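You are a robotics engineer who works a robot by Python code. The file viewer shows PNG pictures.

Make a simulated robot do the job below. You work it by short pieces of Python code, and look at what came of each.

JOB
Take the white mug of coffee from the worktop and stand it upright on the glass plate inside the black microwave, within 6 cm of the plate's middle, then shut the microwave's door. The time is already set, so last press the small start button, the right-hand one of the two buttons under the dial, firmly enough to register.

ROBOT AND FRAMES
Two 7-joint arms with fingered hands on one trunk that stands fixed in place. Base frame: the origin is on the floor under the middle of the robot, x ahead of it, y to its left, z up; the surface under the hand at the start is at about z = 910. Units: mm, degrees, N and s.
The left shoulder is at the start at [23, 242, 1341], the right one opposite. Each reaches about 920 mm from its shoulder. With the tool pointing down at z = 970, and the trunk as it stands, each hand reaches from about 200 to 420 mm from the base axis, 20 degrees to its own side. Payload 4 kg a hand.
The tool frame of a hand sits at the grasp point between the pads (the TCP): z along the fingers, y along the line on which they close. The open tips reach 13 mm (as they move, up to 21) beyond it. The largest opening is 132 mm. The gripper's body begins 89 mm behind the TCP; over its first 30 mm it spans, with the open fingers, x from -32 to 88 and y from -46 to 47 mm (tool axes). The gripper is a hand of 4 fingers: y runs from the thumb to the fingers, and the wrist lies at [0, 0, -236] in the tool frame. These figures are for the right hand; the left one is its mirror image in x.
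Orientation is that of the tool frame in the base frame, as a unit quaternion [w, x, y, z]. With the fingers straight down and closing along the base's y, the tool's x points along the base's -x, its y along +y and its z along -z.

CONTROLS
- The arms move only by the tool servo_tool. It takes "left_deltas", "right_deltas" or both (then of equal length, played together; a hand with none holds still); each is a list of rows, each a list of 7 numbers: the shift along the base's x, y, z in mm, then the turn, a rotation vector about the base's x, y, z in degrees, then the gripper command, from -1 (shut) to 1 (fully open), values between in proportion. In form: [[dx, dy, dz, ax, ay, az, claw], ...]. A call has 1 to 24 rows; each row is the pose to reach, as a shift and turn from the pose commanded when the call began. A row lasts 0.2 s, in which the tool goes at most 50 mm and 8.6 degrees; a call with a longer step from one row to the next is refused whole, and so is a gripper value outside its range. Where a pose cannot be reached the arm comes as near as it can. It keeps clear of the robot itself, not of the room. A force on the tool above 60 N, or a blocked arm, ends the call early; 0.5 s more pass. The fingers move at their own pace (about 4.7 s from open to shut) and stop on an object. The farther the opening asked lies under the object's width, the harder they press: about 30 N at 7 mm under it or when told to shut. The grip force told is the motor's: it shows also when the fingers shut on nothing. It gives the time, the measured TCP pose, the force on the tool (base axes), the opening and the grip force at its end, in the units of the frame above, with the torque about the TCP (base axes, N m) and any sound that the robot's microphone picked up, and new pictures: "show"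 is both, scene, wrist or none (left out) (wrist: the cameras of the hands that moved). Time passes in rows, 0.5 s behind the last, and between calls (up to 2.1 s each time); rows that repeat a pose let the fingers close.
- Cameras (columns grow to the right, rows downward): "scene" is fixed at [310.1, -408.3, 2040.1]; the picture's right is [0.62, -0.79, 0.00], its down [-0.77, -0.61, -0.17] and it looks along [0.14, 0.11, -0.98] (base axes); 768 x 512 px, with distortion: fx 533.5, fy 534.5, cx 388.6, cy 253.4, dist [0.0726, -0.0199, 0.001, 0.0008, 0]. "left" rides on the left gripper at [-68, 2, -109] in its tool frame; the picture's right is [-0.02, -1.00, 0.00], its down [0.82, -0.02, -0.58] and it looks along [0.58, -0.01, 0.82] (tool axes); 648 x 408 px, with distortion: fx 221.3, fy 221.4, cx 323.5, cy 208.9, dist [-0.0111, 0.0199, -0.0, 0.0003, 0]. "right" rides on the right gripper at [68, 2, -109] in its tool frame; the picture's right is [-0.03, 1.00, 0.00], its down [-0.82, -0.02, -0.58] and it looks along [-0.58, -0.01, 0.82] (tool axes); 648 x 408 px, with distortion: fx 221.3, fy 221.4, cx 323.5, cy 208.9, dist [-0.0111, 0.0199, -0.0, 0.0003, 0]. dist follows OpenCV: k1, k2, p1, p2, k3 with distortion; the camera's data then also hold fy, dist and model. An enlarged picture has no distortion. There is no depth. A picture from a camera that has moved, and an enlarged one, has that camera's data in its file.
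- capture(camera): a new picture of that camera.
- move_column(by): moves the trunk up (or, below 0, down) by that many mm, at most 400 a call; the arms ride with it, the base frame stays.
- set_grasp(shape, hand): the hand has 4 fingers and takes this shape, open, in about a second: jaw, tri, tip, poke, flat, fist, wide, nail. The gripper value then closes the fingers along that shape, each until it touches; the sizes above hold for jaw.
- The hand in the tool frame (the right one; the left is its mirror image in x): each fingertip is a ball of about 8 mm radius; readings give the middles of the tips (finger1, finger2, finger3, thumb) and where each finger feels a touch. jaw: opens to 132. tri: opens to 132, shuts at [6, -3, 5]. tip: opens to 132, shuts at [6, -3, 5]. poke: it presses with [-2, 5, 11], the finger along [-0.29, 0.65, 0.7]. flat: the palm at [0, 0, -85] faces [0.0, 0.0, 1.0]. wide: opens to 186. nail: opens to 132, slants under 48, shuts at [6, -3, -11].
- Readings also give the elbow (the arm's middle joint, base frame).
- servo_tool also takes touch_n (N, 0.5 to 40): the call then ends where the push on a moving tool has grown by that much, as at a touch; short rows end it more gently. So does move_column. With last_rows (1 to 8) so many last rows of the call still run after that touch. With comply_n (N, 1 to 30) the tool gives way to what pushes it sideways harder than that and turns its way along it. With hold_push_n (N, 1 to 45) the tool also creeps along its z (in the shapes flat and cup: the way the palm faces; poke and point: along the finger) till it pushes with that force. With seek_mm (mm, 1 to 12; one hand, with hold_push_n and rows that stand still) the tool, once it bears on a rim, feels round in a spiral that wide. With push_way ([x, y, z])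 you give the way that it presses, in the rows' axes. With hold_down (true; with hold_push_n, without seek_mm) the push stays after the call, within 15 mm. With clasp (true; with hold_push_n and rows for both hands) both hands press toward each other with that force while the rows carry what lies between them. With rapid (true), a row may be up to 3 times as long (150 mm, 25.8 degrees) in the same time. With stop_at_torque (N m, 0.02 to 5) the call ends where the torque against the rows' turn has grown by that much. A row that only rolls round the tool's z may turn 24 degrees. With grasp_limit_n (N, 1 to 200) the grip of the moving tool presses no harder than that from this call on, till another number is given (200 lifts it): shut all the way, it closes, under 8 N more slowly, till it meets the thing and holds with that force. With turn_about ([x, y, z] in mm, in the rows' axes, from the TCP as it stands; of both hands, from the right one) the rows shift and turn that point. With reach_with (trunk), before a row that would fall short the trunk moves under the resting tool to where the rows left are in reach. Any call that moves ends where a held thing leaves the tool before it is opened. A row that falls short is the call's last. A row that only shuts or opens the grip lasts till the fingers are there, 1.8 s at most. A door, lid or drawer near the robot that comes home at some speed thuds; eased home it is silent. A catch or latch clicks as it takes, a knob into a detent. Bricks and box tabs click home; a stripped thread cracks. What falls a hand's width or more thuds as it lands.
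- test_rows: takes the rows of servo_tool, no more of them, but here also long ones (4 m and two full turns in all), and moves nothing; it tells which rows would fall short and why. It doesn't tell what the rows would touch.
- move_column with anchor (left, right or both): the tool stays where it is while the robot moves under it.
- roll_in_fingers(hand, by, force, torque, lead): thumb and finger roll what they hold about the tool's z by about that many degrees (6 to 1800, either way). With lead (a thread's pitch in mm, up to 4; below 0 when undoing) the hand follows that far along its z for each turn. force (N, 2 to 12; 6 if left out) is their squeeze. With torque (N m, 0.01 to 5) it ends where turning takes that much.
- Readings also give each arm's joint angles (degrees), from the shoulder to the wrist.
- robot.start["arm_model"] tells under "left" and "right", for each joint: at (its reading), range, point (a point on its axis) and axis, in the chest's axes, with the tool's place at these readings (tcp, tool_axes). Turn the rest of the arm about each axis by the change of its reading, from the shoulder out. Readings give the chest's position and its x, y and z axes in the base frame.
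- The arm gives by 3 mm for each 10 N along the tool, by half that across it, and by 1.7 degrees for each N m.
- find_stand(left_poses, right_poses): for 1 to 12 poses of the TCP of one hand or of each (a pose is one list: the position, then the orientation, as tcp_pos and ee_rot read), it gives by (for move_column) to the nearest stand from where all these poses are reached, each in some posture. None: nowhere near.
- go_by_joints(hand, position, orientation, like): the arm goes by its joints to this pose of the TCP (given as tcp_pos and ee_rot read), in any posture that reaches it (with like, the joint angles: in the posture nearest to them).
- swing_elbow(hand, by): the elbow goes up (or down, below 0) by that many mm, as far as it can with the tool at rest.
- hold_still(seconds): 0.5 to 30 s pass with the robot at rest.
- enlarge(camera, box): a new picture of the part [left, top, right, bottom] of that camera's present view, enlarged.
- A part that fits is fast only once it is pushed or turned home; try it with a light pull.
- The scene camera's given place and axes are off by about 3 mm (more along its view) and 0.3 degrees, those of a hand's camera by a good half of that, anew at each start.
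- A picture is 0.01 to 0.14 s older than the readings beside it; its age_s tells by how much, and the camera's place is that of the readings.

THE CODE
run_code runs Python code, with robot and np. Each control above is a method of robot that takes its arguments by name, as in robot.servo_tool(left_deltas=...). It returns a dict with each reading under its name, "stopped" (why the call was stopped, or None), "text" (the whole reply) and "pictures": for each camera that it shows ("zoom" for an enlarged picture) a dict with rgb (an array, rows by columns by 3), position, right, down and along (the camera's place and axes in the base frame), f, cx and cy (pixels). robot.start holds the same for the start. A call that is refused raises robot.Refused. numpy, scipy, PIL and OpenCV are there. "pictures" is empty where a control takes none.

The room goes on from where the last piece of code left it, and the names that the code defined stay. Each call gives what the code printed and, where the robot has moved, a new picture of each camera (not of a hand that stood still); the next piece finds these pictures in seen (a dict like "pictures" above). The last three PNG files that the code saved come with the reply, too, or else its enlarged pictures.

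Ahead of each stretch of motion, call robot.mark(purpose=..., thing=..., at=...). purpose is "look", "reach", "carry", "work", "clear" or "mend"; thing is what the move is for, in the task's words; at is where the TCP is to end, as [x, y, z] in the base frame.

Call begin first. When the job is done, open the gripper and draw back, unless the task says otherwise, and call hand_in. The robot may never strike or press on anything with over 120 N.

Request:
begin()

```text
The code runs in /workdir/runs/start0.
time_s: 0.0
left_tcp_pos: [467.7, -63.1, 1231.3]
left_ee_rot: [0.001, -0.001, 1.0, 0.0]
left_contact_force: [0.0, -0.1, 0.5]
left_moment: [0.01, -0.02, 0.0]
left_gripper_width: 131.8
left_finger_force: 0.1
left_shape: jaw
left_fingertips: [[-18.0, 74.4, 4.8], [18.5, 74.7, 4.6], [18.2, -74.3, 4.7], [-18.6, -73.8, 4.5]]
left_joint angles: [107.1, 5.7, -90.3, 82.1, -74.0, 93.6, -13.1]
left_elbow: [363.7, 249.8, 1436.7]
right_tcp_pos: [303.9, -461.8, 1247.4]
right_ee_rot: [0.0, 0.001, 1.0, 0.0]
right_contact_force: [-0.7, -0.8, 0.2]
right_moment: [-0.01, 0.02, -0.03]
right_gripper_width: 131.8
right_finger_force: 0.0
right_shape: jaw
right_fingertips: [[17.7, 73.8, 5.2], [-17.7, 73.6, 4.9], [-18.6, -74.2, 5.1], [17.7, -74.4, 4.8]]
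right_joint angles: [17.7, 128.7, -16.7, 122.0, -55.9, 74.9, 105.7]
right_elbow: [-10.2, -522.1, 1554.8]
trunk travel left (down, up): [-567.0, 189.0]
chest position: [3.2, -0.4, 1340.1]
chest axes: [[0.9999, 0.0, -0.0121], [0.0, 1.0, 0.0001], [0.0121, -0.0001, 0.9999]]
at 0 s; pictures: scene, right, left
```

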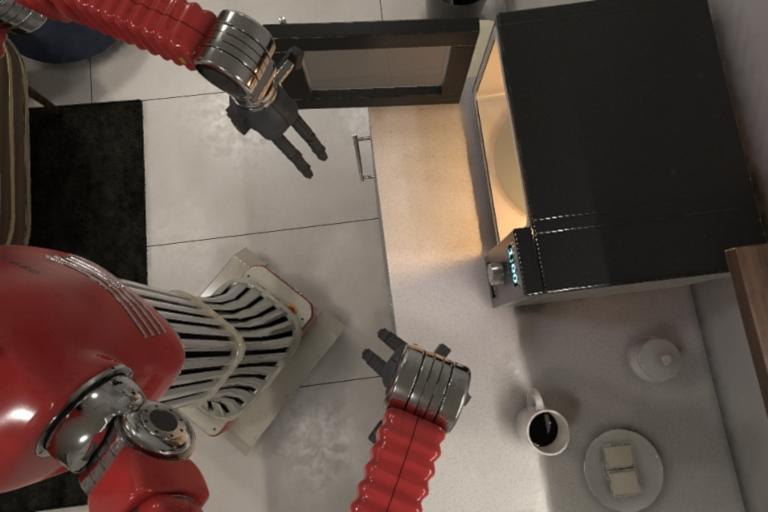

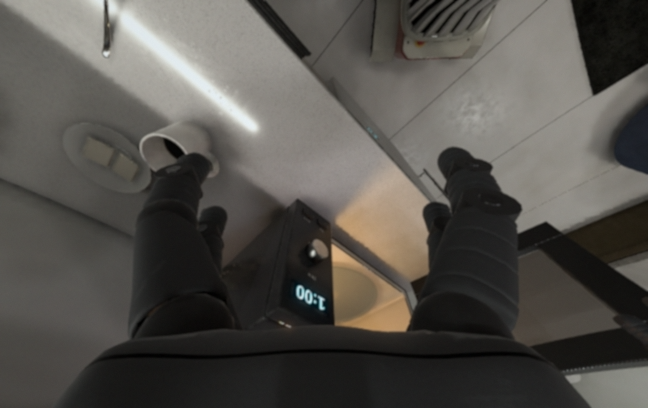

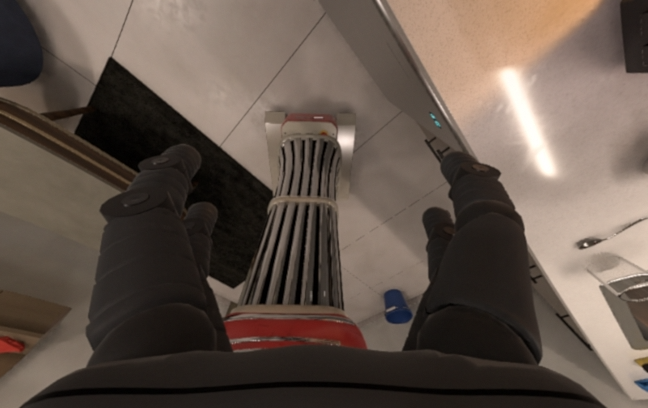

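```python
import json
s=robot.start
print([k for k in s])
print(s['arm_model'])
for c,p in s['pictures'].items():
    print(c,{k:v for k,v in p.items() if k!='rgb'})
r=robot.enlarge(camera='scene',box=[440,0,768,330])
z1=r['pictures']['zoom']; print({k:v for k,v in z1.items() if k!='rgb'}, z1['rgb'].shape)
r=robot.enlarge(camera='scene',box=[490,370,600,480])
z2=r['pictures']['zoom']
r=robot.enlarge(camera='scene',box=[240,0,520,180])
z3=r['pictures']['zoom']
```

```text
['stopped', 'text', 'time_s', 'left_tcp_pos', 'left_ee_rot', 'left_contact_force', 'left_moment', 'left_gripper_width', 'left_finger_force', 'left_shape', 'left_fingertips', 'left_joint angles', 'left_elbow', 'right_tcp_pos', 'right_ee_rot', 'right_contact_force', 'right_moment', 'right_gripper_width', 'right_finger_force', 'right_shape', 'right_fingertips', 'right_joint angles', 'right_elbow', 'trunk travel left (down, up)', 'chest position', 'chest axes', 'pictures', 'arm_model']
{'left': {'at': [107.05, 5.73, -90.25, 82.08, -74.04, 93.56, -13.12], 'range': [[-66.0, 170.0], [-23.0, 147.0], [-147.0, 147.0], [2.0, 144.0], [-164.0, 164.0], [-115.0, 115.0], [-172.0, 172.0]], 'point': [[19.1, 170.5, 1.5], [19.1, 242.5, 1.5], [120.0, 253.1, 32.5], [358.4, 247.1, 105.6], [410.7, 152.9, 121.3], [461.1, -62.8, 135.7], [461.8, -62.8, 80.7]], 'axis': [[0.0, -1.0, 0.0001], [-0.2938, 0.0001, 0.9559], [-0.9511, -0.0998, -0.2924], [0.2934, 0.0044, -0.956], [-0.2268, 0.9718, -0.0652], [0.9736, 0.228, 0.0121], [-0.0125, 0.0002, 0.9999]], 'slides': [False, False, False, False, False, False, False], 'tcp': [464.0, -62.9, -100.6], 'tool_axes': [[-0.9999, -0.0011, -0.0125], [-0.0011, 1.0, -0.0002], [0.0125, -0.0002, -0.9999]]}, 'right': {'at': [17.66, 128.68, -16.68, 121.96, -55.89, 74.89, 105.69], 'range': [[-66.0, 170.0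], [-23.0, 147.0], [-147.0, 147.0], [2.0, 144.0], [-164.0, 164.0], [-115.0, 115.0], [-172.0, 172.0]], 'point': [[19.1, -170.3, 1.5], [19.1, -242.3, 1.5], [-1.0, -325.1, 64.7], [-17.8, -523.9, 214.4], [90.7, -520.0, 205.2], [297.7, -462.0, 149.9], [298.3, -462.0, 94.9]], 'axis': [[0.0, -1.0, 0.0001], [-0.9527, 0.0, -0.3039], [-0.1899, -0.7807, 0.5954], [0.0462, 0.5987, 0.7997], [0.9326, 0.2611, -0.2493], [-0.2706, 0.9627, -0.0038], [0.0124, -0.0005, -0.9999]], 'slides': [False, False, False, False, False, False, False], 'tcp': [300.6, -462.1, -86.4], 'tool_axes': [[-0.9999, -0.0003, -0.0124], [-0.0003, 1.0, -0.0005], [0.0124, -0.0005, -0.9999]]}}
scene {'position': array([ 310.1, -408.3, 2040.1]), 'right': array([ 0.6181, -0.7861,  0.    ]), 'down': array([-0.7741, -0.6087, -0.174 ]), 'along': array([ 0.1368,  0.1076, -0.9847]), 'f': 533.5, 'cx': 388.6, 'cy': 253.4, 'fy': 534.5, 'dist': array([ 0.0726, -0.0199,  0.001 ,  0.0008,  0.    ]), 'model': 'radial', 'age_s': 0.126}
right {'position': array([ 234.5, -460.5, 1357.7]), 'right': array([2.430e-02, 9.997e-01, 8.000e-04]), 'down': array([ 0.8167, -0.0203,  0.5767]), 'along': array([ 0.5765, -0.0133, -0.817 ]), 'f': 221.3, 'cx': 323.5, 'cy': 208.9, 'fy': 221.4, 'dist': array([-0.0111,  0.0199, -0.    ,  0.0003,  0.    ]), 'model': 'radial', 'age_s': 0.104}
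left {'position': array([ 534.9,  -61.9, 1340.5]), 'right': array([ 2.820e-02, -9.997e-01,  5.000e-04]), 'down': array([-0.8156, -0.0228,  0.5781]), 'along': array([-0.5779, -0.0167, -0.8159]), 'f': 221.3, 'cx': 323.5, 'cy': 208.9, 'fy': 221.4, 'dist': array([-0.0111,  0.0199, -0.    ,  0.0003,  0.    ]), 'model': 'radial', 'age_s': 0.11}
{'position': array([ 310.1, -408.3, 2040.1]), 'right': array([ 0.6181, -0.7861,  0.    ]), 'down': array([-0.7741, -0.6087, -0.174 ]), 'along': array([ 0.1368,  0.1076, -0.9847]), 'f': 838.7, 'cx': 163.3, 'cy': 392.0, 'age_s': 0.126} (512, 768, 3)
at 0 s; pictures: 002_zoom.png, 003_zoom.png, 004_zoom.png
```

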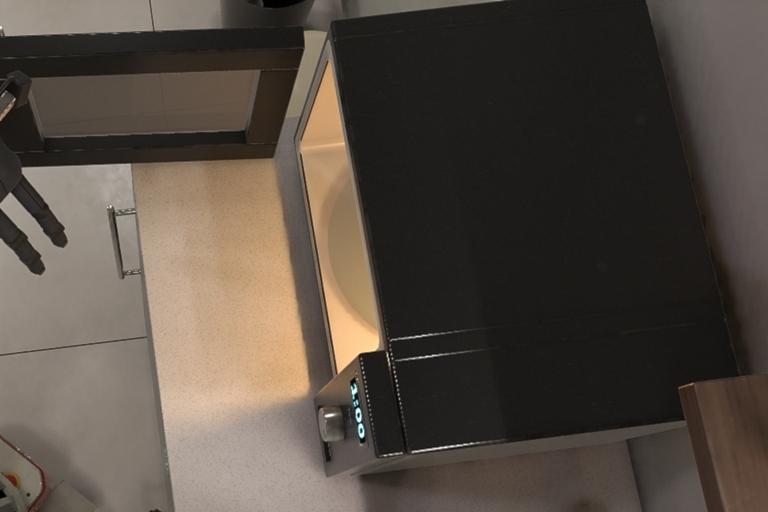

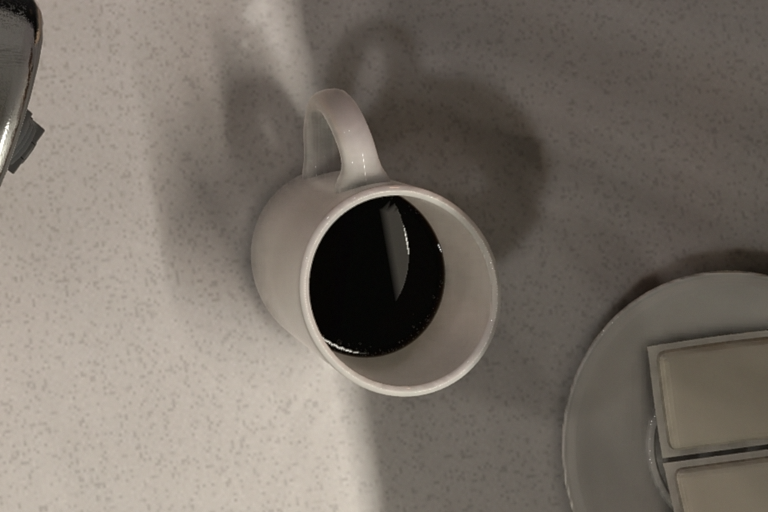

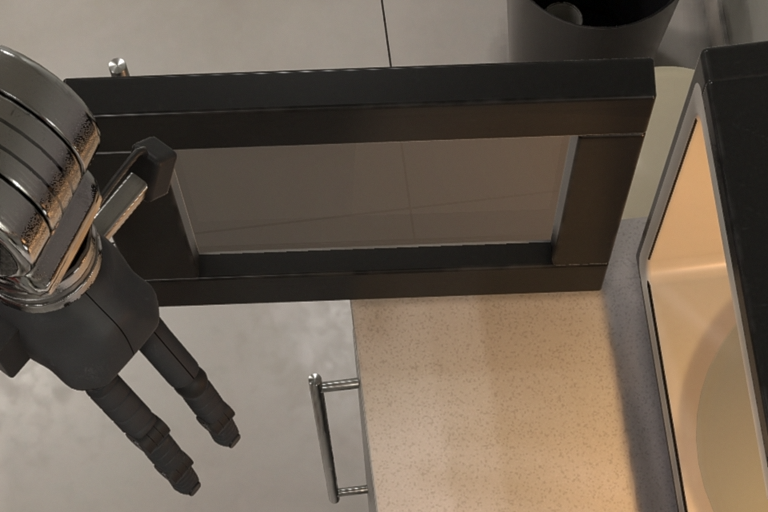

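```python
import cv2
from PIL import Image
def ray(p,u,v):
    if 'dist' in p and p['dist'] is not None:
        K=np.array([[p['f'],0,p['cx']],[0,p.get('fy',p['f']),p['cy']],[0,0,1]])
        x,y=cv2.undistortPoints(np.array([[[u,v]]],float),K,np.array(p['dist'],float))[0,0]
    else:
        x=(u-p['cx'])/p['f']; y=(v-p['cy'])/p['f']
    d=np.array(p['along'])+x*np.array(p['right'])+y*np.array(p['down'])
    return np.array(p['position'],float), d/np.linalg.norm(d)
def atz(p,u,v,z):
    o,d=ray(p,u,v); return o+d*(z-o[2])/d[2]
def proj(p,P):
    P=np.atleast_2d(np.array(P,float))-np.array(p['position'])
    c=np.stack([P@p['right'],P@p['down'],P@p['along']],1)
    if 'dist' in p and p['dist'] is not None:
        K=np.array([[p['f'],0,p['cx']],[0,p.get('fy',p['f']),p['cy']],[0,0,1]])
        return cv2.projectPoints(c,np.zeros(3),np.zeros(3),K,np.array(p['dist'],float))[0][:,0]
    return np.stack([p['cx']+p['f']*c[:,0]/c[:,2],p['cy']+p['f']*c[:,1]/c[:,2]],1)
def tri(*obs):
    A=np.zeros((3,3));b=np.zeros(3);R=[]
    for p,u,v in obs:
        o,d=ray(p,u,v);M=np.eye(3)-np.outer(d,d);A+=M;b+=M@o;R.append((o,M))
    X=np.linalg.solve(A,b)
    return X,[round(float(np.linalg.norm(M@(X-o))),1) for o,M in R]
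def save(img,name,gain=1.0,gamma=1.0):
    a=np.clip((np.asarray(img)/255.0*gain),0,1)**gamma*255
    Image.fromarray(a.astype(np.uint8)).save(name)
np.set_printoptions(precision=1,suppress=True)
S0=s['pictures']['scene'];R0=s['pictures']['right'];L0=s['pictures']['left']
r1=robot.enlarge(camera='right',box=[240,180,440,335])['pictures']['zoom']
r2=robot.enlarge(camera='right',box=[120,100,240,190])['pictures']['zoom']
r3=robot.enlarge(camera='right',box=[400,200,648,400])['pictures']['zoom']
save(r1['rgb'],'a.png',1,0.6);save(r2['rgb'],'b.png',1,0.8);save(r3['rgb'],'c.png',1,0.6)
```

```text
at 0 s; pictures: a.png, b.png, c.png
```

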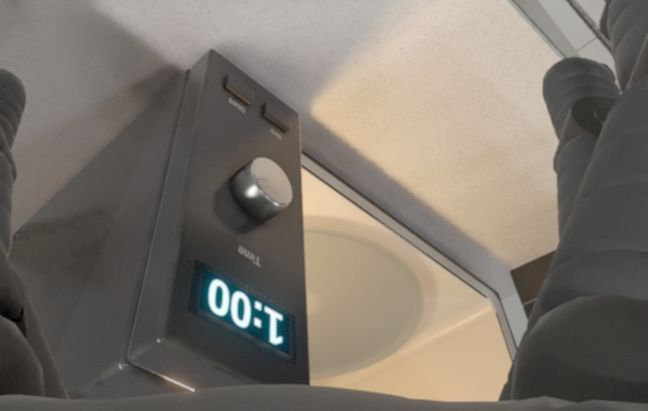

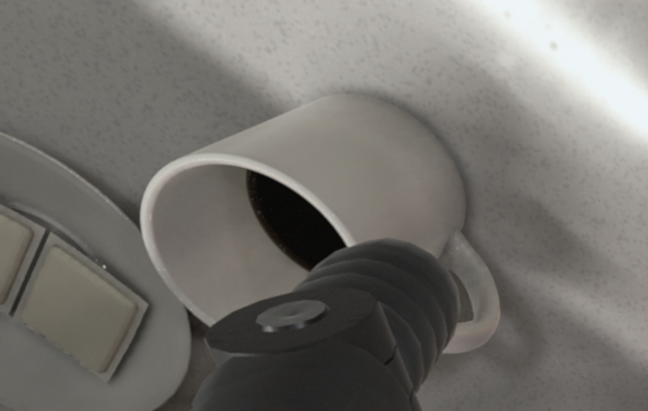

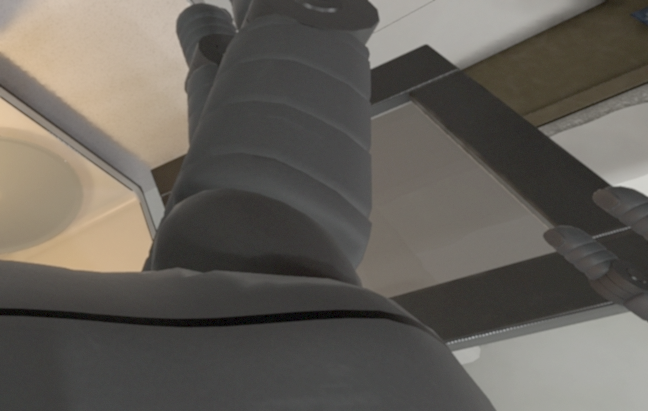

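```python
z4=robot.enlarge(camera='scene',box=[440,215,590,315])['pictures']['zoom']
z5=robot.enlarge(camera='scene',box=[420,0,600,120])['pictures']['zoom']
r4=robot.enlarge(camera='right',box=[270,190,370,253])['pictures']['zoom']
save(z4['rgb'],'a.png',1,0.6);save(z5['rgb'],'b.png',1,0.6);save(r4['rgb'],'c.png',1,0.55)
```

```text
at 0 s; pictures: a.png, b.png, c.png
```

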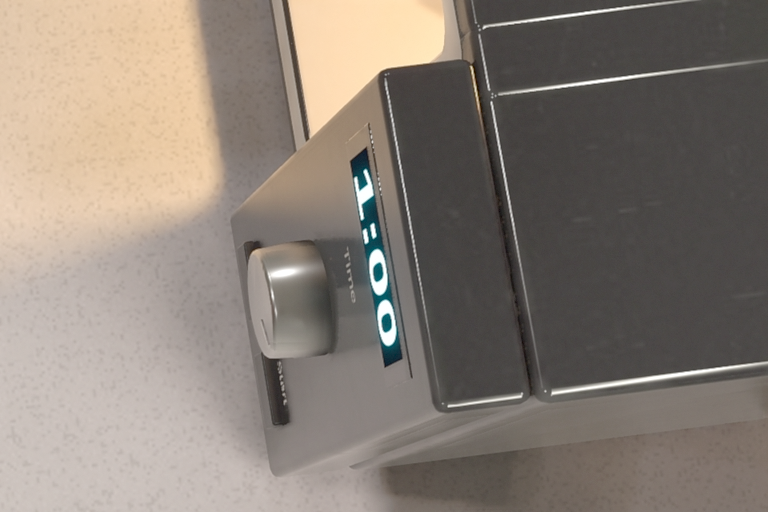

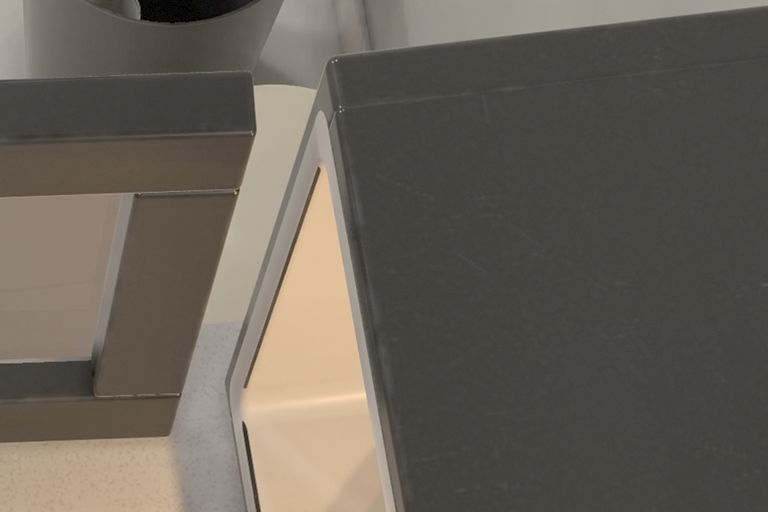

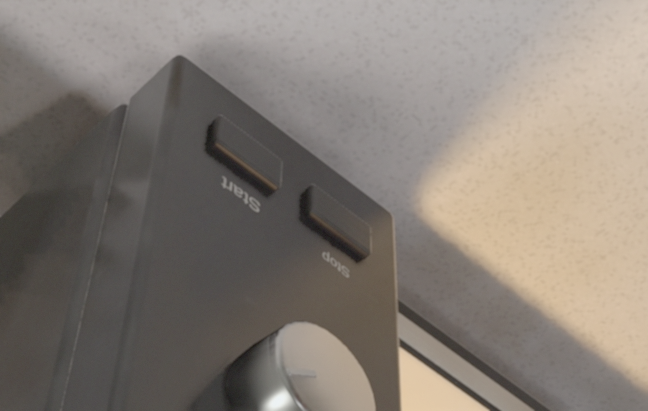

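```python
pts={}
pts['panel_bot_right']=tri((z4,275,475),(r4,179,55))
pts['panel_bot_left']=tri((z4,231,217),(r4,392,212))
pts['panel_top_right']=tri((z4,438,410),(r1,158,341))
pts['panel_top_right_back']=tri((z4,530,400),(r1,128,362))
pts['dial_c']=tri((z4,261,303),(r1,271,181))
pts['colon']=tri((z4,370,234),(r1,257,311))
pts['Time']=tri((z4,350,274),(r1,249,255))
pts['start_txt']=tri((z4,282,382),(r4,240,194))
pts['open_bl']=tri((z5,228,387),(r1,497,293))
pts['door_bot_hinge_in']=tri((z5,170,435),(r1,511,270))
for k,v in pts.items(): print(k,v)
# counter edge
for uv in [(369,110),(381,215),(394,320)]: print(atz(S0,*uv,910))
for uv in [(262,10),(310,68),(380,145),(410,178)]: print(atz(R0,*uv,910))
for uv in [(392,10),(430,80),(465,145),(540,275)]: print(atz(L0,*uv,910))
```

```text
panel_bot_right (array([ 509.3, -527.5,  923.5]), [0.6, 0.6])
panel_bot_left (array([ 584. , -450.9,  922.6]), [0.0, 0.0])
panel_top_right (array([ 507.8, -527.1, 1195.9]), [0.5, 0.5])
panel_top_right_back (array([ 528.2, -546.8, 1195.1]), [0.4, 0.4])
dial_c (array([ 530.7, -473.2, 1064.7]), [0.6, 0.6])
colon (array([ 551.5, -481.7, 1151.9]), [0.2, 0.2])
Time (array([ 546. , -487.6, 1115.3]), [0.4, 0.4])
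start_txt (array([ 530.2, -503.1,  978.4]), [0.0, 0.0])
open_bl (array([ 866.6, -210.1,  927.4]), [1.5, 1.5])
door_bot_hinge_in (array([ 828.5, -200.6,  923.1]), [0.3, 0.3])
[696.7 -48.1 910. ]
[ 523.5 -219.4  910. ]
[ 362.6 -381.4  910. ]
[ 180.7 -551.8  910. ]
[ 255.1 -483.8  910. ]
[ 392.4 -347.6  910. ]
[ 470.  -270.6  910. ]
[ 586.3 -160.   910. ]
[ 501.4 -242.8  910. ]
[ 392.7 -346.4  910. ]
[   6.1 -724.   910. ]
at 0 s; pictures: none, as the robot has not moved
```

```python
for uv in [(333,57)]: print('TL',atz(z5,*uv,1196))
print('TR front',atz(z4,540,400,1196))
print('TR back',atz(z1,684,423,1196),'TLback',atz(z1,600,0,1196),'back',atz(z1,648,5,1196),atz(z1,738,370,1196))
th=np.radians(45.0)
N=np.array([np.sin(th),-np.cos(th),0]);U=np.array([np.cos(th),np.sin(th),0]);Z=np.array([0,0,1.])
O=np.array([508.5,-527.3,0])
def M(P): P=np.array(P,float)-O; return np.array([P@N,P@U,P[2]])
def B(a,b,z): return O+a*N+b*U+z*Z
for k,v in pts.items(): print(k,M(v[0]))
def ata(p,u,v,a):
    o,d=ray(p,u,v); t=(a-(o-O)@N)/(d@N); return o+t*d
print('TL',M(atz(z5,330,57,1196)),'TRf',M(atz(z4,540,400,1196)),M(atz(z1,684,423,1196)),M(atz(z1,648,5,1196)),M(atz(z1,738,370,1196)))
print('seams', M(atz(z5,342,108,1196)),M(atz(z4,483,27,1196)),M(atz(z4,495,96,1196)))
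print('door top', M(atz(z3,654,58,1196)),M(atz(z3,655,96,1196)),M(atz(z3,66,79,1196)),M(atz(z3,100,116,1196)),'handle',M(atz(z3,117,64,1170)))
print('door bot',M(atz(z3,602,290,923)),M(atz(z3,160,306,923)))
print('door from right cam', M(atz(r3,427,44,923)),M(atz(r3,372,68,923)))
print('opening',M(ata(z5,320,167,28)),M(ata(z5,245,390,28)),M(ata(z5,245,422,28)))
print('opening r1',M(ata(r1,302,165,28)),M(ata(r1,489,299,28)),M(ata(r1,511,355,28)),M(ata(r1,302,152,28)))
print('counter',M([696.7,-48.1,910]),M([362.6,-381.4,910]),M([6.1,-724,910]))
print('robot',M([0,0,0]),'Rsh',M([23,-242,1341]),'Lsh',M([23,242,1341]),'Rtcp',M(s['right_tcp_pos']),'Ltcp',M(s['left_tcp_pos']))
from scipy.optimize import least_squares
def fitcirc(obs,x0,fixz=None):
    def res(x):
        z=x[2] if fixz is None else fixz
        return [np.linalg.norm(atz(p,u,v,z)[:2]-x[:2])-x[3] for p,u,v in obs]
    r=least_squares(res,x0); return r.x,np.abs(r.fun).max()
rim=[(z2,300,280),(z2,390,181),(z2,498,295),(z2,408,396),(z2,329,208),(z2,466,212),(z2,330,362),(z2,472,366),(r2,140,215),(r2,200,153),(r2,160,170),(r2,290,178),(r2,350,235),(r2,160,275),(r2,205,322)]
x,e=fitcirc(rim,[350,-700,1000,40]);print('rim',x,e,M(x[:3]))
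base=[(z2,251,255),(z2,262,212),(z2,290,182),(z2,262,300),(r2,350,93),(r2,420,122),(r2,458,170),(r2,467,215)]
x,e=fitcirc(base,[350,-700,910,40]);print('base',x,e,M(x[:3]))
cof=[(z2,444,270),(z2,430,225),(z2,425,325),(z2,365,357),(r2,247,185),(r2,262,228),(r2,300,266)]
x,e=fitcirc(cof,[350,-700,970,40]);print('coffee',x,e,M(x[:3]))
pl=[(r1,308,230),(r1,360,238),(r1,405,263),(r1,423,300),(r1,408,338),(r1,365,366),(r1,312,378),(z1,328,255),(z1,334,215),(z1,350,182),(z1,336,290),(z1,355,318),(z1,375,333)]
x,e=fitcirc(pl,[850,-450,950,130]);print('plate',x,e,M(x[:3]))
z6=robot.enlarge(camera='scene',box=[440,80,560,240])['pictures']['zoom']
r5=robot.enlarge(camera='right',box=[320,230,430,335])['pictures']['zoom']
def stretch(im):
    g=im.astype(float); lo,hi=np.percentile(g,[45,99.5]); return np.clip((g-lo)/(hi-lo),0,1)*255
save(z6['rgb'],'a.png');save(r5['rgb'],'b.png',1.3)
```

```text
TL [ 872.4 -205.1 1196. ]
TR front [ 529.8 -549.5 1196. ]
TR back [ 729.1 -751.5 1196. ] TLback [1076.7 -424.4 1196. ] back [1104.5 -469.7 1196. ] [ 810.2 -765.8 1196. ]
panel_bot_right [  0.7   0.4 923.5]
panel_bot_left [ -0.6 107.4 922.6]
panel_top_right [  -0.6   -0.4 1195.9]
panel_top_right_back [  27.8    0.2 1195.1]
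dial_c [ -22.6   53.9 1064.7]
colon [  -1.9   62.6 1151.9]
Time [  -1.6   54.6 1115.3]
start_txt [ -1.8  32.5 978.4]
open_bl [ 28.9 477.5 927.4]
door_bot_hinge_in [ -4.8 457.3 923.1]
TL [  28.3  485.2 1196. ] TRf [  30.8   -0.6 1196. ] [ 314.5   -2.6 1196. ] [ 380.8  462.2 1196. ] [ 381.9   44.7 1196. ]
seams [  29.6  462.4 1196. ] [  32.9  118.2 1196. ] [  33.    95.7 1196. ]
door top [  -3.5  482.5 1196. ] [  -6.7  456.4 1196. ] [-373.  512. 1196.] [-353.8  484.1 1196. ] handle [-343.8  536.3 1170. ]
door bot [ -4.4 456.9 923. ] [-361.4  485.7  923. ]
door from right cam [-372.7  492.4  923. ] [-312.1  484.8  923. ]
opening [  28.   460.6 1157.2] [ 28.  459.  961.7] [ 28.  447.1 950.8]
opening r1 [ 28.  139.  949.4] [ 28.  444.7 951.8] [  28.   453.3 1015.8] [ 28.  139.8 930.6]
counter [-205.8  471.9  910. ] [-206.3   -0.   910. ] [-216.2 -494.3  910. ]
robot [-732.4   13.3    0. ] Rsh [-545.  -141.6 1341. ] Lsh [-887.3  200.7 1341. ] Rtcp [-191.   -98.4 1247.4] Ltcp [-357.1  299.4 1231.3]
rim [ 374.4 -732.6  997.9   40.1] 1.1061837509291905 [  50.3 -240.   997.9]
base [ 305.3 -494.7 1384.    92. ] 3.1769707809072116 [-166.7 -120.6 1384. ]
coffee [ 374.  -731.6  942.4   35.5] 0.3304970211136222 [  49.4 -239.6  942.4]
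plate [ 831.7 -456.1  973.2  141.7] 2.7848314338649516 [178.2 278.9 973.2]
at 0 s; pictures: a.png, b.png
```

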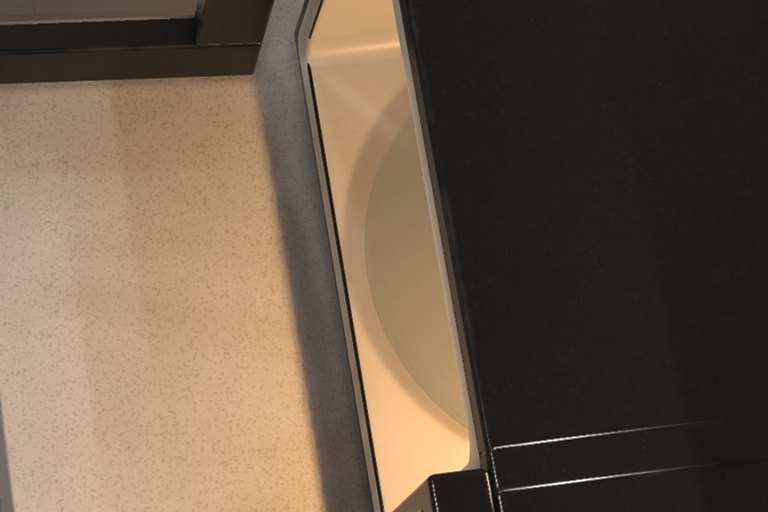

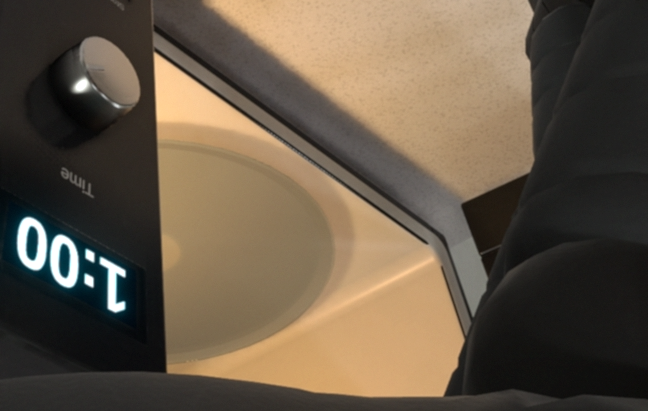

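```python
pl=[(r5,160,140),(r5,220,148),(r5,280,172),(r5,320,210),(r5,335,255),(r5,320,298),(r5,280,332),(r5,220,356),(r5,170,364),(z6,365,250),(z6,371,190),(z6,388,148),(z6,408,120),(z6,374,305),(z6,400,360),(z6,435,402),(z6,463,424)]
x,e=fitcirc(pl,[850,-450,950,130]);print('plate',x,e,M(x[:3]))
print('hub',M(atz(r5,160,250,x[2]-6)))
print('handle top',M(atz(z2,328,90,975)),M(atz(z2,360,180,985)), M(atz(z2,320,175,925)))
print('handle r2',M(atz(r2,455,238,925)),M(atz(r2,498,320,935)))
for z in (905,910,915):
    print(z,[round(np.linalg.norm(atz(p,u,v,z)[:2]-[374.3,-732.3]),1) for p,u,v in base])
print('dish',[M(atz(S0,u,v,925)) for u,v in [(584,470),(622,428),(663,470)]])
print('sugar',[M(atz(S0,u,v,960)) for u,v in [(632,360),(657,337),(680,360),(657,382)]])
print('cabinet',[M(atz(S0,726,249,z)) for z in (1400,1450,1500,1600)])
print('spoon',M(atz(R0,106,55,912)),M(atz(R0,106,0,912)),M(atz(L0,585,243,912)))
print('opening top', M(ata(z6,470,455,28)),M(ata(z6,430,200,28)),M(ata(z6,395,0,28)))
print('start btn',[M(ata(r4,u,v,-5)) for u,v in [(219,115),(283,161),(279,188),(214,143)]])
print('stop btn',[M(ata(r4,u,v,-5)) for u,v in [(313,184),(371,225),(368,254),(309,214)]])
print(M(tri((z4,274,425),(r4,219,115))[0]),M(tri((z4,279,423),(r4,214,143))[0]))
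z7=robot.enlarge(camera='scene',box=[500,230,768,512])['pictures']['zoom']
z8=robot.enlarge(camera='scene',box=[470,250,550,312])['pictures']['zoom']
z9=robot.enlarge(camera='scene',box=[200,0,380,130])['pictures']['zoom']
save(z7['rgb'],'a.png',1,.7);save(z8['rgb'],'b.png',1,.6);save(z9['rgb'],'c.png',1,.6)
```

```text
plate [ 847.4 -456.7  963.4  148.1] 2.6666963099858663 [189.7 289.6 963.4]
hub [172.5 288.2 957.4]
handle top [  40.7 -163.5  975. ] [  45.2 -198.9  985. ] [  43.9 -203.   925. ]
handle r2 [  37.8 -200.5  925. ] [  53.9 -166.6  935. ]
905 [np.float64(36.7), np.float64(36.2), np.float64(36.0), np.float64(37.5), np.float64(38.5), np.float64(37.6), np.float64(37.5), np.float64(38.1)]
910 [np.float64(37.9), np.float64(37.5), np.float64(37.1), np.float64(38.1), np.float64(39.9), np.float64(40.4), np.float64(40.2), np.float64(39.9)]
915 [np.float64(39.0), np.float64(38.8), np.float64(38.2), np.float64(38.8), np.float64(41.4), np.float64(43.3), np.float64(43.0), np.float64(41.8)]
dish [array([ 125.2, -328.9,  925. ]), array([ 213.6, -260.7,  925. ]), array([ 274.4, -343.9,  925. ])]
sugar [array([ 245.1, -132.4,  960. ]), array([301.8, -94.2, 960. ]), array([ 335.4, -142. ,  960. ]), array([ 283.3, -178.1,  960. ])]
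cabinet [array([ 188.,   14., 1400.]), array([ 155.8,    8.6, 1450. ]), array([ 123.6,    3.1, 1500. ]), array([  59.1,   -7.9, 1600. ])]
spoon [   8.8 -397.4  912. ] [ -64.1 -411.7  912. ] [ -99.4 -419.3  912. ]
opening top [  28.   121.5 1169.9] [  28.   259.6 1175.4] [  28.   375.5 1173.1]
start btn [array([ -5. ,  17.7, 950. ]), array([ -5. ,  47.6, 949. ]), array([ -5. ,  46.5, 965.6]), array([ -5. ,  17.1, 967.1])]
stop btn [array([ -5. ,  62.1, 949.4]), array([ -5. ,  91.2, 948.1]), array([ -5. ,  89.4, 966. ]), array([ -5. ,  60.7, 967.8])]
[ -1.1  19.3 944.3] [ -2.7  18.2 963.7]
at 0 s; pictures: a.png, b.png, c.png
```

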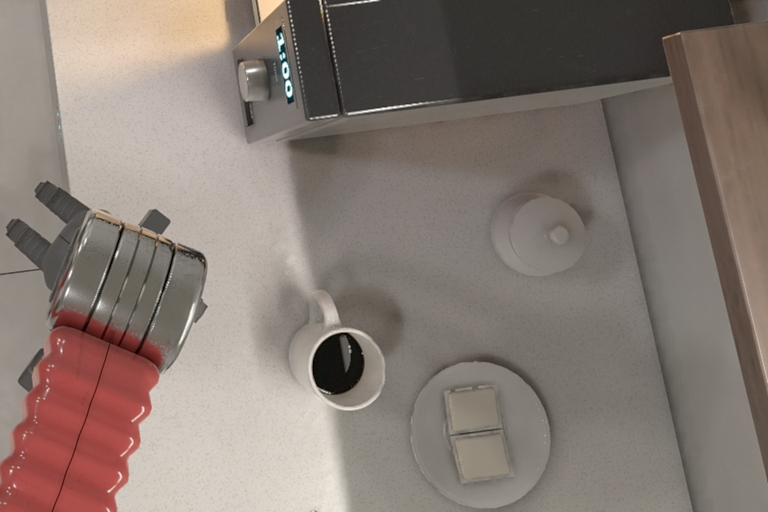

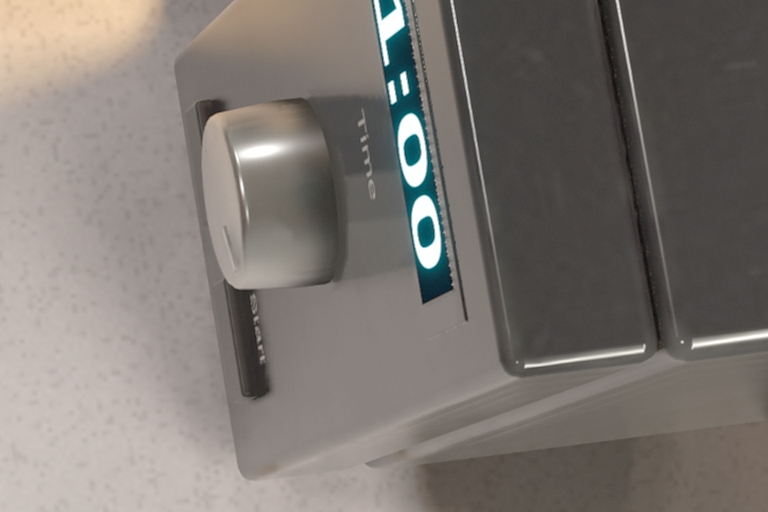

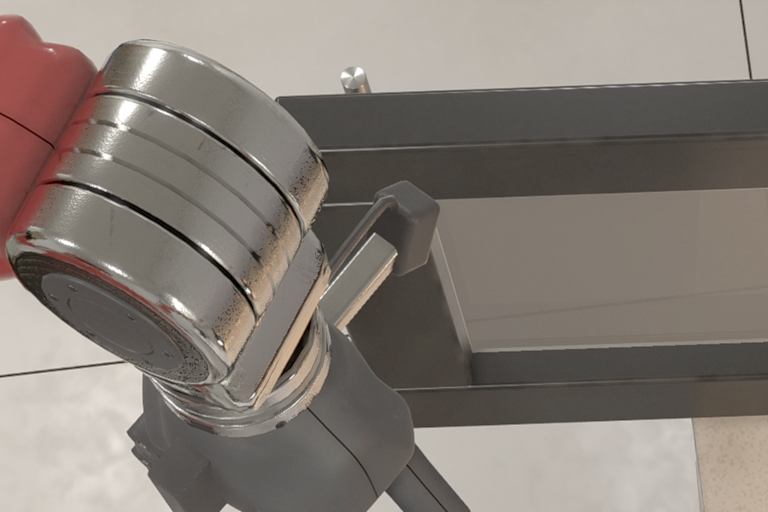

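```python
from scipy.spatial.transform import Rotation as Rot, Slerp
AM=s['arm_model']
def q2R(q): return Rot.from_quat([q[1],q[2],q[3],q[0]]).as_matrix()
def R2q(R): x=Rot.from_matrix(R).as_quat(); return [float(x[3]),float(x[0]),float(x[1]),float(x[2])]
def ori(head,pitch,roll=0,hand='right'):
    # head: deg from +a toward +b ; pitch: down ; camera up at roll 0
    h=np.radians(head);p=np.radians(pitch)
    f=np.cos(h)*N+np.sin(h)*U
    z=np.cos(p)*f-np.sin(p)*Z; x=np.sin(p)*f+np.cos(p)*Z
    if hand=='left': x=-x
    R=np.stack([x,np.cross(z,x),z],1)
    return R@Rot.from_euler('z',roll,degrees=True).as_matrix()
def fk(hand,q,cp,ca):
    m=AM[hand];T=np.eye(3);t=np.zeros(3);J=[]
    for i in range(7):
        ax=np.array(m['axis'][i]);ax/=np.linalg.norm(ax);p=np.array(m['point'][i])
        J.append(T@p+t)
        Ri=Rot.from_rotvec(ax*np.radians(q[i]-m['at'][i])).as_matrix()
        t=T@(p-Ri@p)+t;T=T@Ri
    C=np.array(ca).T
    P=T@np.array(m['tcp'])+t;R=T@np.array(m['tool_axes']).T
    return C@P+cp,C@R,np.array([C@j+cp for j in J])
cp0=np.array(s['chest position']);ca0=np.array(s['chest axes'])
print(fk('right',s['right_joint angles'],cp0,ca0))
def ik(hand,P,R,q0,cp,ca,w=0.02):
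    rg=np.array(AM[hand]['range']);q0=np.clip(q0,rg[:,0]+.1,rg[:,1]-.1)
    def res(q):
        p,r,_=fk(hand,q,cp,ca)
        return np.r_[p-P,np.degrees(Rot.from_matrix(r@R.T).as_rotvec())*4,w*(q-q0)]
    o=least_squares(res,q0,bounds=(rg[:,0],rg[:,1]));return o.x,np.linalg.norm(o.fun[:6])
def pose(P,R): return [float(v) for v in P]+R2q(R)
G=pose(B(50,-240,962),ori(45,12))
for hd in (15,25,35):
  for a in (165,185):
    Pp=pose(B(a,289,1012),ori(hd,12))
    print(hd,a,robot.find_stand(right_poses=[G,Pp])['text'])
for z in (1100,1160):
  for b in (200,260):
    print('left',z,b,robot.find_stand(left_poses=[pose(B(-10,b,z),ori(0,5,0,'left'))])['text'])
```

```text
(array([ 302.5, -462.5, 1250.1]), array([[-1., -0.,  0.],
       [-0.,  1., -0.],
       [-0., -0., -1.]]), array([[  22.3, -170.7, 1341.4],
       [  22.3, -242.7, 1341.3],
       [   2.9, -325.5, 1404.8],
       [ -12.2, -524.3, 1554.7],
       [  96.2, -520.3, 1544.2],
       [ 302.5, -462.3, 1486.4],
       [ 302.4, -462.3, 1431.4]]))
15 165 by: -400.0
15 185 by: -400.0
25 165 by: -400.0
25 185 by: -400.0
35 165 by: -400.0
35 185 by: -400.0
left 1100 200 by: -300.0
left 1100 260 by: -300.0
left 1160 200 by: -200.0
left 1160 260 by: -200.0
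at 0 s; pictures: scene
```

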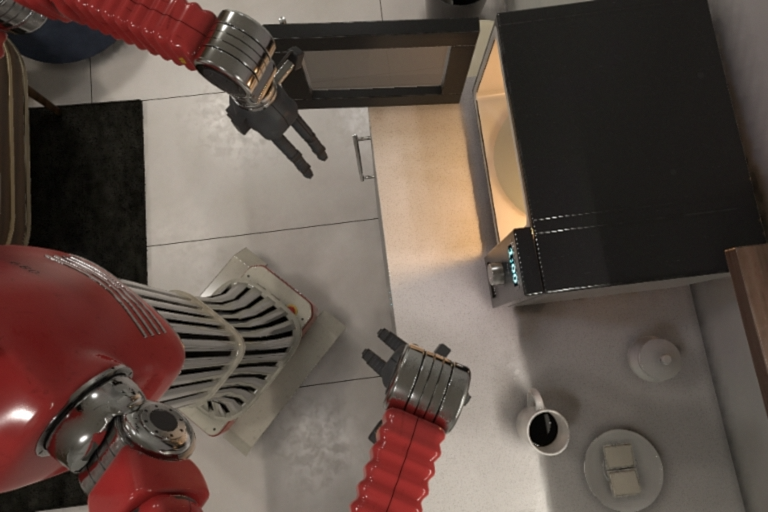

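```python
for hd in (25,35,45,60):
  print('grasp',hd,[robot.find_stand(right_poses=[pose(B(50,-240,962),ori(hd,p))])['text'] for p in (5,12,20,28)])
for hd in (5,15,25,35):
  print('place',hd,[robot.find_stand(right_poses=[pose(B(175,289,1012),ori(hd,p))])['text'] for p in (5,12,20,28)])
rng=np.random.default_rng(0)
def sols(hand,P,R,dz,n=25):
    rg=np.array(AM[hand]['range']);out=[]
    for i in range(n):
        q,e=ik(hand,P,R,rng.uniform(rg[:,0],rg[:,1]),cp0+[0,0,dz],ca0,0.002)
        if e<2: out.append(q)
    return out
for dz in (0,-150):
    print('dz',dz)
    for q in sols('right',B(50,-240,962),ori(45,15),dz,14): print(q,M(fk('right',q,cp0+[0,0,dz],ca0)[2][3]))
```

```text
grasp 25 ['by: -100.0', 'by: 0.0', 'by: 0.0', 'by: 0.0']
grasp 35 ['by: -100.0', 'by: -100.0', 'by: -100.0', 'by: 0.0']
grasp 45 ['by: -200.0', 'by: -200.0', 'by: -100.0', 'by: -100.0']
grasp 60 ['by: -300.0', 'by: -300.0', 'by: -300.0', 'by: -300.0']
place 5 ['by: -500.0', 'by: -400.0', 'by: -400.0', 'by: -400.0']
place 15 ['by: -400.0', 'by: -400.0', 'by: -400.0', 'by: -400.0']
place 25 ['by: -400.0', 'by: -400.0', 'by: -400.0', 'by: -300.0']
place 35 ['by: -400.0', 'by: -400.0', 'by: -400.0', 'by: -300.0']
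dz 0
[  74.5   86.4 -147.    68.5   81.    59.2  112.8] [-274.8 -369.9 1305.7]
[   4.2   25.    71.3   68.5 -102.1   74.3 -172. ] [-400.2 -246.7 1034.5]
[ 74.5  47.7 147.   68.6 -38.  -98.3 -51.8] [-204.  -187.5 1254. ]
[-30.2  47.2  33.6  68.5 -35.9  38.7 172. ] [-420.5 -401.1 1132.4]
[   4.2   25.    71.3   68.5 -102.1   74.3 -172. ] [-400.2 -246.7 1034.5]
[ -11.9   32.4   54.1   68.5  -78.    57.2 -172. ] [-427.6 -322.6 1058.9]
[  16.9   87.9  -84.7   68.5 -104.   -55.9  -66.4] [-285.4 -381.1 1300.4]
[  62.1   87.2 -132.9   68.5 -100.7  -58.   -66.9] [-278.6 -374.1 1304. ]
[  27.8   87.9  -96.3   68.5 -103.3  -56.3  -66.5] [-284.1 -379.7 1301.2]
[-35.8  53.3  26.9  68.6 164.  -35.3 -19.5] [-407.1 -417.4 1164.1]
[  16.2   87.9  -83.9   68.5 -104.   -55.9  -66.4] [-285.5 -381.2 1300.4]
[ 149.3  132.3 -147.    68.5  -34.2   38.3  171.1] [-419.5 -402.8 1135.3]
[  -1.3   27.    65.4   68.5  -94.4   68.6 -171.1] [-412.2 -272.  1038.7]
[170.   92.5 123.9  68.6  74.1  54.7 114. ] [-289.5 -385.  1298. ]
dz -150
[160.8  65.2 119.2  88.   91.3  65.2 116. ] [-270.4 -337.9 1302.8]
[ -58.    56.    54.3   88.   -31.3   29.2 -171.8] [-428.3 -460.  1083.7]
[  88.   113.7 -117.1   88.    27.2   28.4  144.9] [-391.3 -462.3 1182.7]
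[-31.5  44.1  57.   88.1 108.9 -46.7  30.8] [-436.8 -408.4  982.6]
[   7.6   28.9   73.3   88.  -109.    83.9 -149.3] [-374.5 -250.2  899.2]
[  83.3   34.4  115.1   88.   -23.3 -115.   -32.3] [-195.1 -107.9 1143.3]
[  6.7  29.1  72.8  88.1  71.8 -83.1  31. ] [-376.9 -254.   899.3]
[161.6  65.4 118.9  88.   91.   64.8 116. ] [-271.5 -339.6 1302.5]
[ 110.4  119.7 -124.2   88.    -9.2   26.4  172. ] [-416.8 -466.4 1123.2]
[149.4  62.1 122.9  88.   97.3  71.6 116.5] [-253.1 -309.8 1304.3]
[  11.8   27.9   75.6   88.  -112.8   87.8 -150.8] [-363.4 -232.   899.8]
at 0 s; pictures: scene
```

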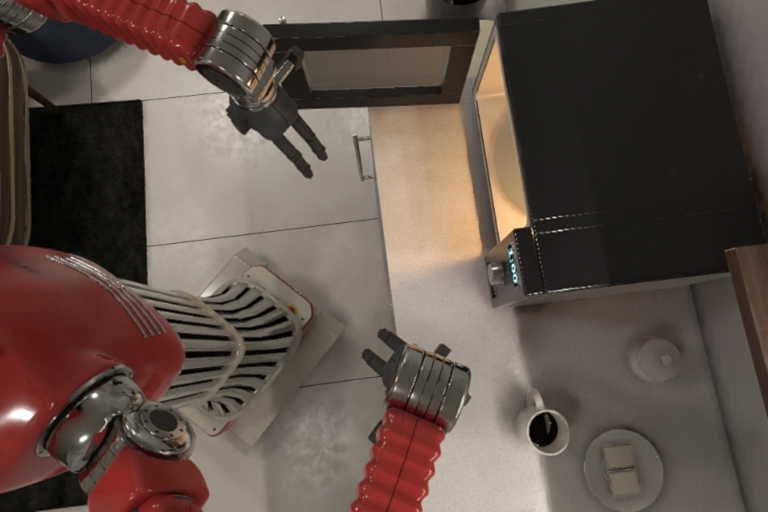

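```python
for e in (2,10,20,30,40,50,68.5,90):
    q=np.array(s['right_joint angles']);q[3]=e;J=fk('right',q,cp0,ca0)[2];print(e,np.linalg.norm(J[5]-J[1]))
def row(P0,R0_,P,R,g): return [float(v) for v in np.r_[np.array(P)-P0,np.degrees(Rot.from_matrix(R@R0_.T).as_rotvec()),g]]
PR=np.array(s['right_tcp_pos']);RR=q2R(s['right_ee_rot'])
PL=np.array(s['left_tcp_pos']);RL=q2R(s['left_ee_rot'])
for sg in (1,-1):
    rows=[row(PR,RR,B(-160,-180,1180),ori(45,65,sg*120),1),row(PR,RR,B(-110,-270,1100),ori(45,40,sg*60),1),row(PR,RR,B(-30,-320,1000),ori(45,15,0),1),row(PR,RR,B(50,-240,962),ori(45,15,0),1),row(PR,RR,B(-90,-100,1030),ori(35,15,0),1),row(PR,RR,B(-60,230,1030),ori(20,15,0),1),row(PR,RR,B(100,270,1030),ori(20,15,0),1),row(PR,RR,B(175,289,1012),ori(20,15,0),1)]
    print(sg,robot.test_rows(right_deltas=rows)['text'])
```

```text
2 681.0362467267839
10 682.8561037793781
20 680.4603042784446
30 672.8938693698827
40 660.2146689324833
50 642.519715850142
68.5 597.0465556592488
90 524.8467433866966
1 right hand would fall short: row 5, 6, 7, 8 (row 5: joint 3, 5 at its end (1 is at the shoulder); short by 47.0 mm and 80.0 degrees; another posture of the arm reaches the last pose; with reach_with the robot looks for a place from which the rows are in reach)
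right fingertips at the last pose, as now bent (base frame): [[813.0, -518.0, 1030.0], [805.0, -514.0, 995.0], [867.0, -380.0, 995.0], [876.0, -384.0, 1030.0]]
-1 right hand would fall short: row 5, 6, 7, 8 (row 5: joint 1, 3 at its end (1 is at the shoulder); short by 182.0 mm and 309.0 degrees; another posture of the arm reaches the last pose; with reach_with the robot looks for a place from which the rows are in reach)
right fingertips at the last pose, as now bent (base frame): [[813.0, -518.0, 1030.0], [805.0, -514.0, 995.0], [867.0, -380.0, 995.0], [876.0, -384.0, 1030.0]]
at 0 s; pictures: scene
```

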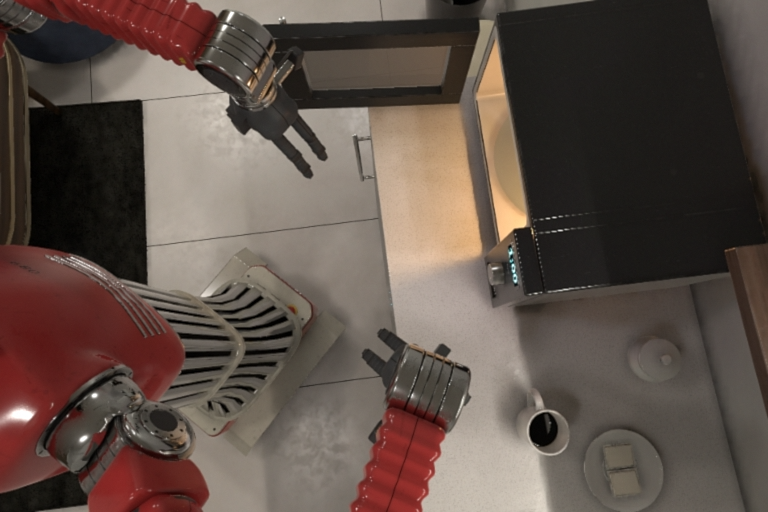

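```python
def swivel(J):
    sh,el,wr=J[1],J[3],J[5];d=(wr-sh)/np.linalg.norm(wr-sh)
    dn=-Z+d*(d@Z);dn/=np.linalg.norm(dn);out=np.cross(dn,d)
    v=el-sh;return np.degrees(np.arctan2(v@out,v@dn))  # 0 elbow down, +90 out to the right
def iks(hand,P,R,q0,sw,cp,ca,lim=False):
    def res(q):
        p,r,J=fk(hand,q,cp,ca)
        return np.r_[p-P,np.degrees(Rot.from_matrix(r@R.T).as_rotvec())*4,((swivel(J)-sw+180)%360-180)]
    o=least_squares(res,q0,method='lm');return o.x,np.linalg.norm(o.fun)
print('start swivel',swivel(fk('right',s['right_joint angles'],cp0,ca0)[2]))
path=[('pre',B(-20,-310,985),ori(45,15)),('grasp',B(50,-240,962),ori(45,15)),('c1',B(-50,-140,1030),ori(42,15)),('c2',B(-90,20,1030),ori(38,15)),('c3',B(-60,200,1030),ori(28,15)),('c4',B(60,250,1030),ori(22,15)),('place',B(175,289,1012),ori(22,15))]
for dz in (0,-120):
  for sw in (20,45,70):
    q=np.array([-20,40,50,70,120,-45,0.]);print('dz',dz,'sw',sw)
    for n_,P,R in path:
        q,e=iks('right',P,R,q,sw,cp0+[0,0,dz],ca0);print('  ',n_,np.round(q),round(e,1),np.round(M(fk('right',q,cp0+[0,0,dz],ca0)[2][3])))
```

```text
start swivel 120.36459792126749
dz 0 sw 20
   pre [-11.  24.  76.  77.  90. -77.  11.] 0.0 [-463. -303. 1036.]
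   grasp [ -4.  28.  63.  69.  89. -66.   9.] 0.0 [-417. -285. 1042.]
   c1 [-13.   9.  59. 111.  75. -60.  36.] 0.0 [-532. -247. 1002.]
   c2 [-17.   7.  29. 124.  38. -39.  69.] 0.0 [-561. -242. 1001.]
   c3 [  5.  16.  -7. 109. -24. -46. 130.] 0.0 [-439. -169. 1004.]
   c4 [ 26.  15.  -9.  81. -29. -41. 137.] 0.0 [-361.  -84. 1044.]
   place [ 52.  14. -13.  32. -48. -19. 160.] 0.0 [-288.    6. 1147.]
dz 0 sw 45
   pre [-27.  29.  63.  77. 110. -61.   8.] 0.0 [-492. -368. 1073.]
   grasp [-17.  36.  48.  69. 111. -51.   6.] 0.0 [-431. -347. 1075.]
   c1 [-29.  21.  48. 111.  84. -39.  41.] 0.0 [-540. -349. 1052.]
   c2 [-26.  27.  19. 124.  16. -28. 107.] 0.0 [-508. -342. 1050.]
   c3 [ 11.  35. -26. 109. -26. -55. 155.] 0.0 [-352. -220. 1053.]
   c4 [ 31.  30. -31.  81. -25. -49. 159.] 0.0 [-300. -128. 1085.]
   place [ 54.  20. -38.  32. -37. -24. 174.] 0.0 [-270.  -10. 1161.]
dz 0 sw 70
   pre [-41.  38.  51.  77. 136. -48.  -3.] 0.0 [-495. -424. 1131.]
   grasp [-29.  46.  35.  69. 140. -40.  -6.] 0.0 [-423. -397. 1126.]
   c1 [-45.  35.  40. 111.  99. -18.  40.] 0.0 [-516. -427. 1131.]
   c2 [-33.  47.  10. 124. -18. -28. 156.] 0.0 [-433. -403. 1127.]
   c3 [ 28.  50. -53. 109. -24. -64. 177.] 0.0 [-273. -232. 1132.]
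   c4 [ 45.  41. -59.  81. -19. -55. 178.] 0.0 [-247. -144. 1149.]
   place [ 60.  24. -64.  32. -26. -27. 188.] 0.0 [-254.  -17. 1182.]
dz -120 sw 20
   pre [-13.  29.  79.  91.  89. -80.  30.] 0.0 [-453. -327.  933.]
   grasp [ -6.  31.  66.  85.  84. -70.  29.] 0.0 [-412. -304.  935.]
   c1 [-11.  18.  63. 123.  70. -68.  57.] 0.0 [-485. -277.  898.]
   c2 [-10.  15.  33. 137.  33. -59.  85.] 0.0 [-493. -243.  885.]
   c3 [ 14.  18.  -6. 121. -13. -64. 119.] 0.0 [-392. -140.  901.]
   c4 [ 32.  18.  -9.  92. -17. -56. 125.] 0.0 [-329.  -71.  949.]
   place [ 51.  17. -11.  55. -18. -36. 129.] 0.0 [-278.  -14. 1026.]
dz -120 sw 45
   pre [-33.  33.  71.  91. 107. -62.  27.] 0.0 [-494. -399.  981.]
   grasp [-23.  39.  57.  85. 103. -52.  28.] 0.0 [-436. -378.  980.]
   c1 [-31.  29.  57. 123.  76. -47.  64.] 0.0 [-507. -380.  960.]
   c2 [-22.  34.  27. 137.  24. -48. 111.] 0.0 [-455. -351.  949.]
   c3 [ 20.  38. -22. 121. -12. -69. 143.] 0.0 [-311. -205.  962.]
   c4 [ 38.  34. -29.  92. -12. -61. 146.] 0.0 [-269. -128.  999.]
   place [ 55.  27. -35.  55. -11. -39. 148.] 0.0 [-246.  -49. 1056.]
dz -120 sw 70
   pre [-52.  40.  64.  91. 130. -45.  16.] 0.0 [-509. -455. 1057.]
   grasp [-42.  49.  51.  85. 128. -36.  17.] 0.0 [-437. -434. 1050.]
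   c1 [-53.  41.  56. 123.  81. -25.  72.] 0.0 [-503. -454. 1057.]
   c2 [-36.  55.  26. 137.   7. -41. 144.] 0.0 [-402. -418. 1049.]
   c3 [ 38.  55. -49. 121.  -8. -73. 166.] 0.0 [-243. -233. 1058.]
   c4 [ 54.  47. -58.  92.  -5. -63. 167.] 0.0 [-221. -156. 1078.]
   place [ 65.  34. -63.  55.  -4. -40. 166.] 0.0 [-220.  -67. 1101.]
at 0 s; pictures: none, as the robot has not moved
```

```python
dz=-110
q0=np.array(s['right_joint angles'])
Ppre=B(-50,-340,1010);Rpre=ori(45,17)
q1,e=iks('right',Ppre,Rpre,np.array([-33,33,71,91,107,-62,27.]),50,cp0+[0,0,dz],ca0);print(q1,e)
for t in np.linspace(0,1,11):
    p,r,J=fk('right',q0+(q1-q0)*t,cp0+[0,0,dz],ca0);print(round(t,1),M(p),M(J[5]),M(J[3]),np.round(r[:,2],2))
qL=np.array(s['left_joint angles'])
p,r,J=fk('left',qL,cp0,ca0);print('left',swivel(J),[M(j) for j in J])
```

```text
[-40.1  32.2  75.9  93.1 110.8 -63.3  27.7] 4.086217081725215e-13
0.0 [-191.5  -99.8 1140.1] [-191.6  -99.7 1376.4] [-370.3 -366.  1444.7] [ 0. -0. -1.]
0.1 [-218.3   31.5 1158.4] [-175.2  -76.4 1364.2] [-327.  -364.5 1402.2] [ 0.2  0.5 -0.9]
0.2 [-224.4  123.1 1227.9] [-158.   -66.8 1351.9] [-295.7 -364.5 1352. ] [ 0.4  0.8 -0.5]
0.3 [-185.4  158.1 1314.9] [-138.5  -72.5 1337.2] [-277.6 -366.6 1296.8] [ 0.6  0.8 -0.1]
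0.4 [-102.   134.3 1376.1] [-117.   -94.1 1317.2] [-273.8 -371.4 1239.4] [0.7 0.6 0.2]
0.5 [  -0.1   64.1 1379.7] [ -96.6 -131.9 1289.6] [-284.5 -378.7 1182.9] [0.9 0.3 0.4]
0.6 [  83.2  -30.9 1320.5] [ -82.5 -185.4 1253.3] [-309.3 -388.  1130.5] [ 1.  -0.   0.3]
0.7 [ 119.3 -127.9 1221. ] [ -81.  -252.8 1209.3] [-347.2 -398.3 1084.9] [ 1.  -0.2  0.1]
0.8 [ 100.7 -212.  1117.3] [ -98.6 -331.1 1161.5] [-396.7 -408.3 1048.7] [ 0.9 -0.2 -0.2]
0.9 [  38.6 -280.5 1041.5] [-140.6 -415.5 1115.6] [-455.5 -416.2 1023.9] [ 0.9 -0.1 -0.3]
1.0 [ -50. -340. 1010.] [-209.8 -499.7 1079.1] [-520.8 -420.3 1011.8] [ 1.   0.  -0.3]
left -99.47699830594142 [array([-836.9,  149.4, 1341.4]), array([-887.8,  200.3, 1341.4]), array([-823.7,  279.3, 1371.3]), array([-650.2,  444.1, 1441.6]), array([-546.5,  414.5, 1456.6]), array([-358.3,  297.6, 1470.2]), array([-358.3,  297.7, 1415.2])]
at 0 s; pictures: none, as the robot has not moved
```

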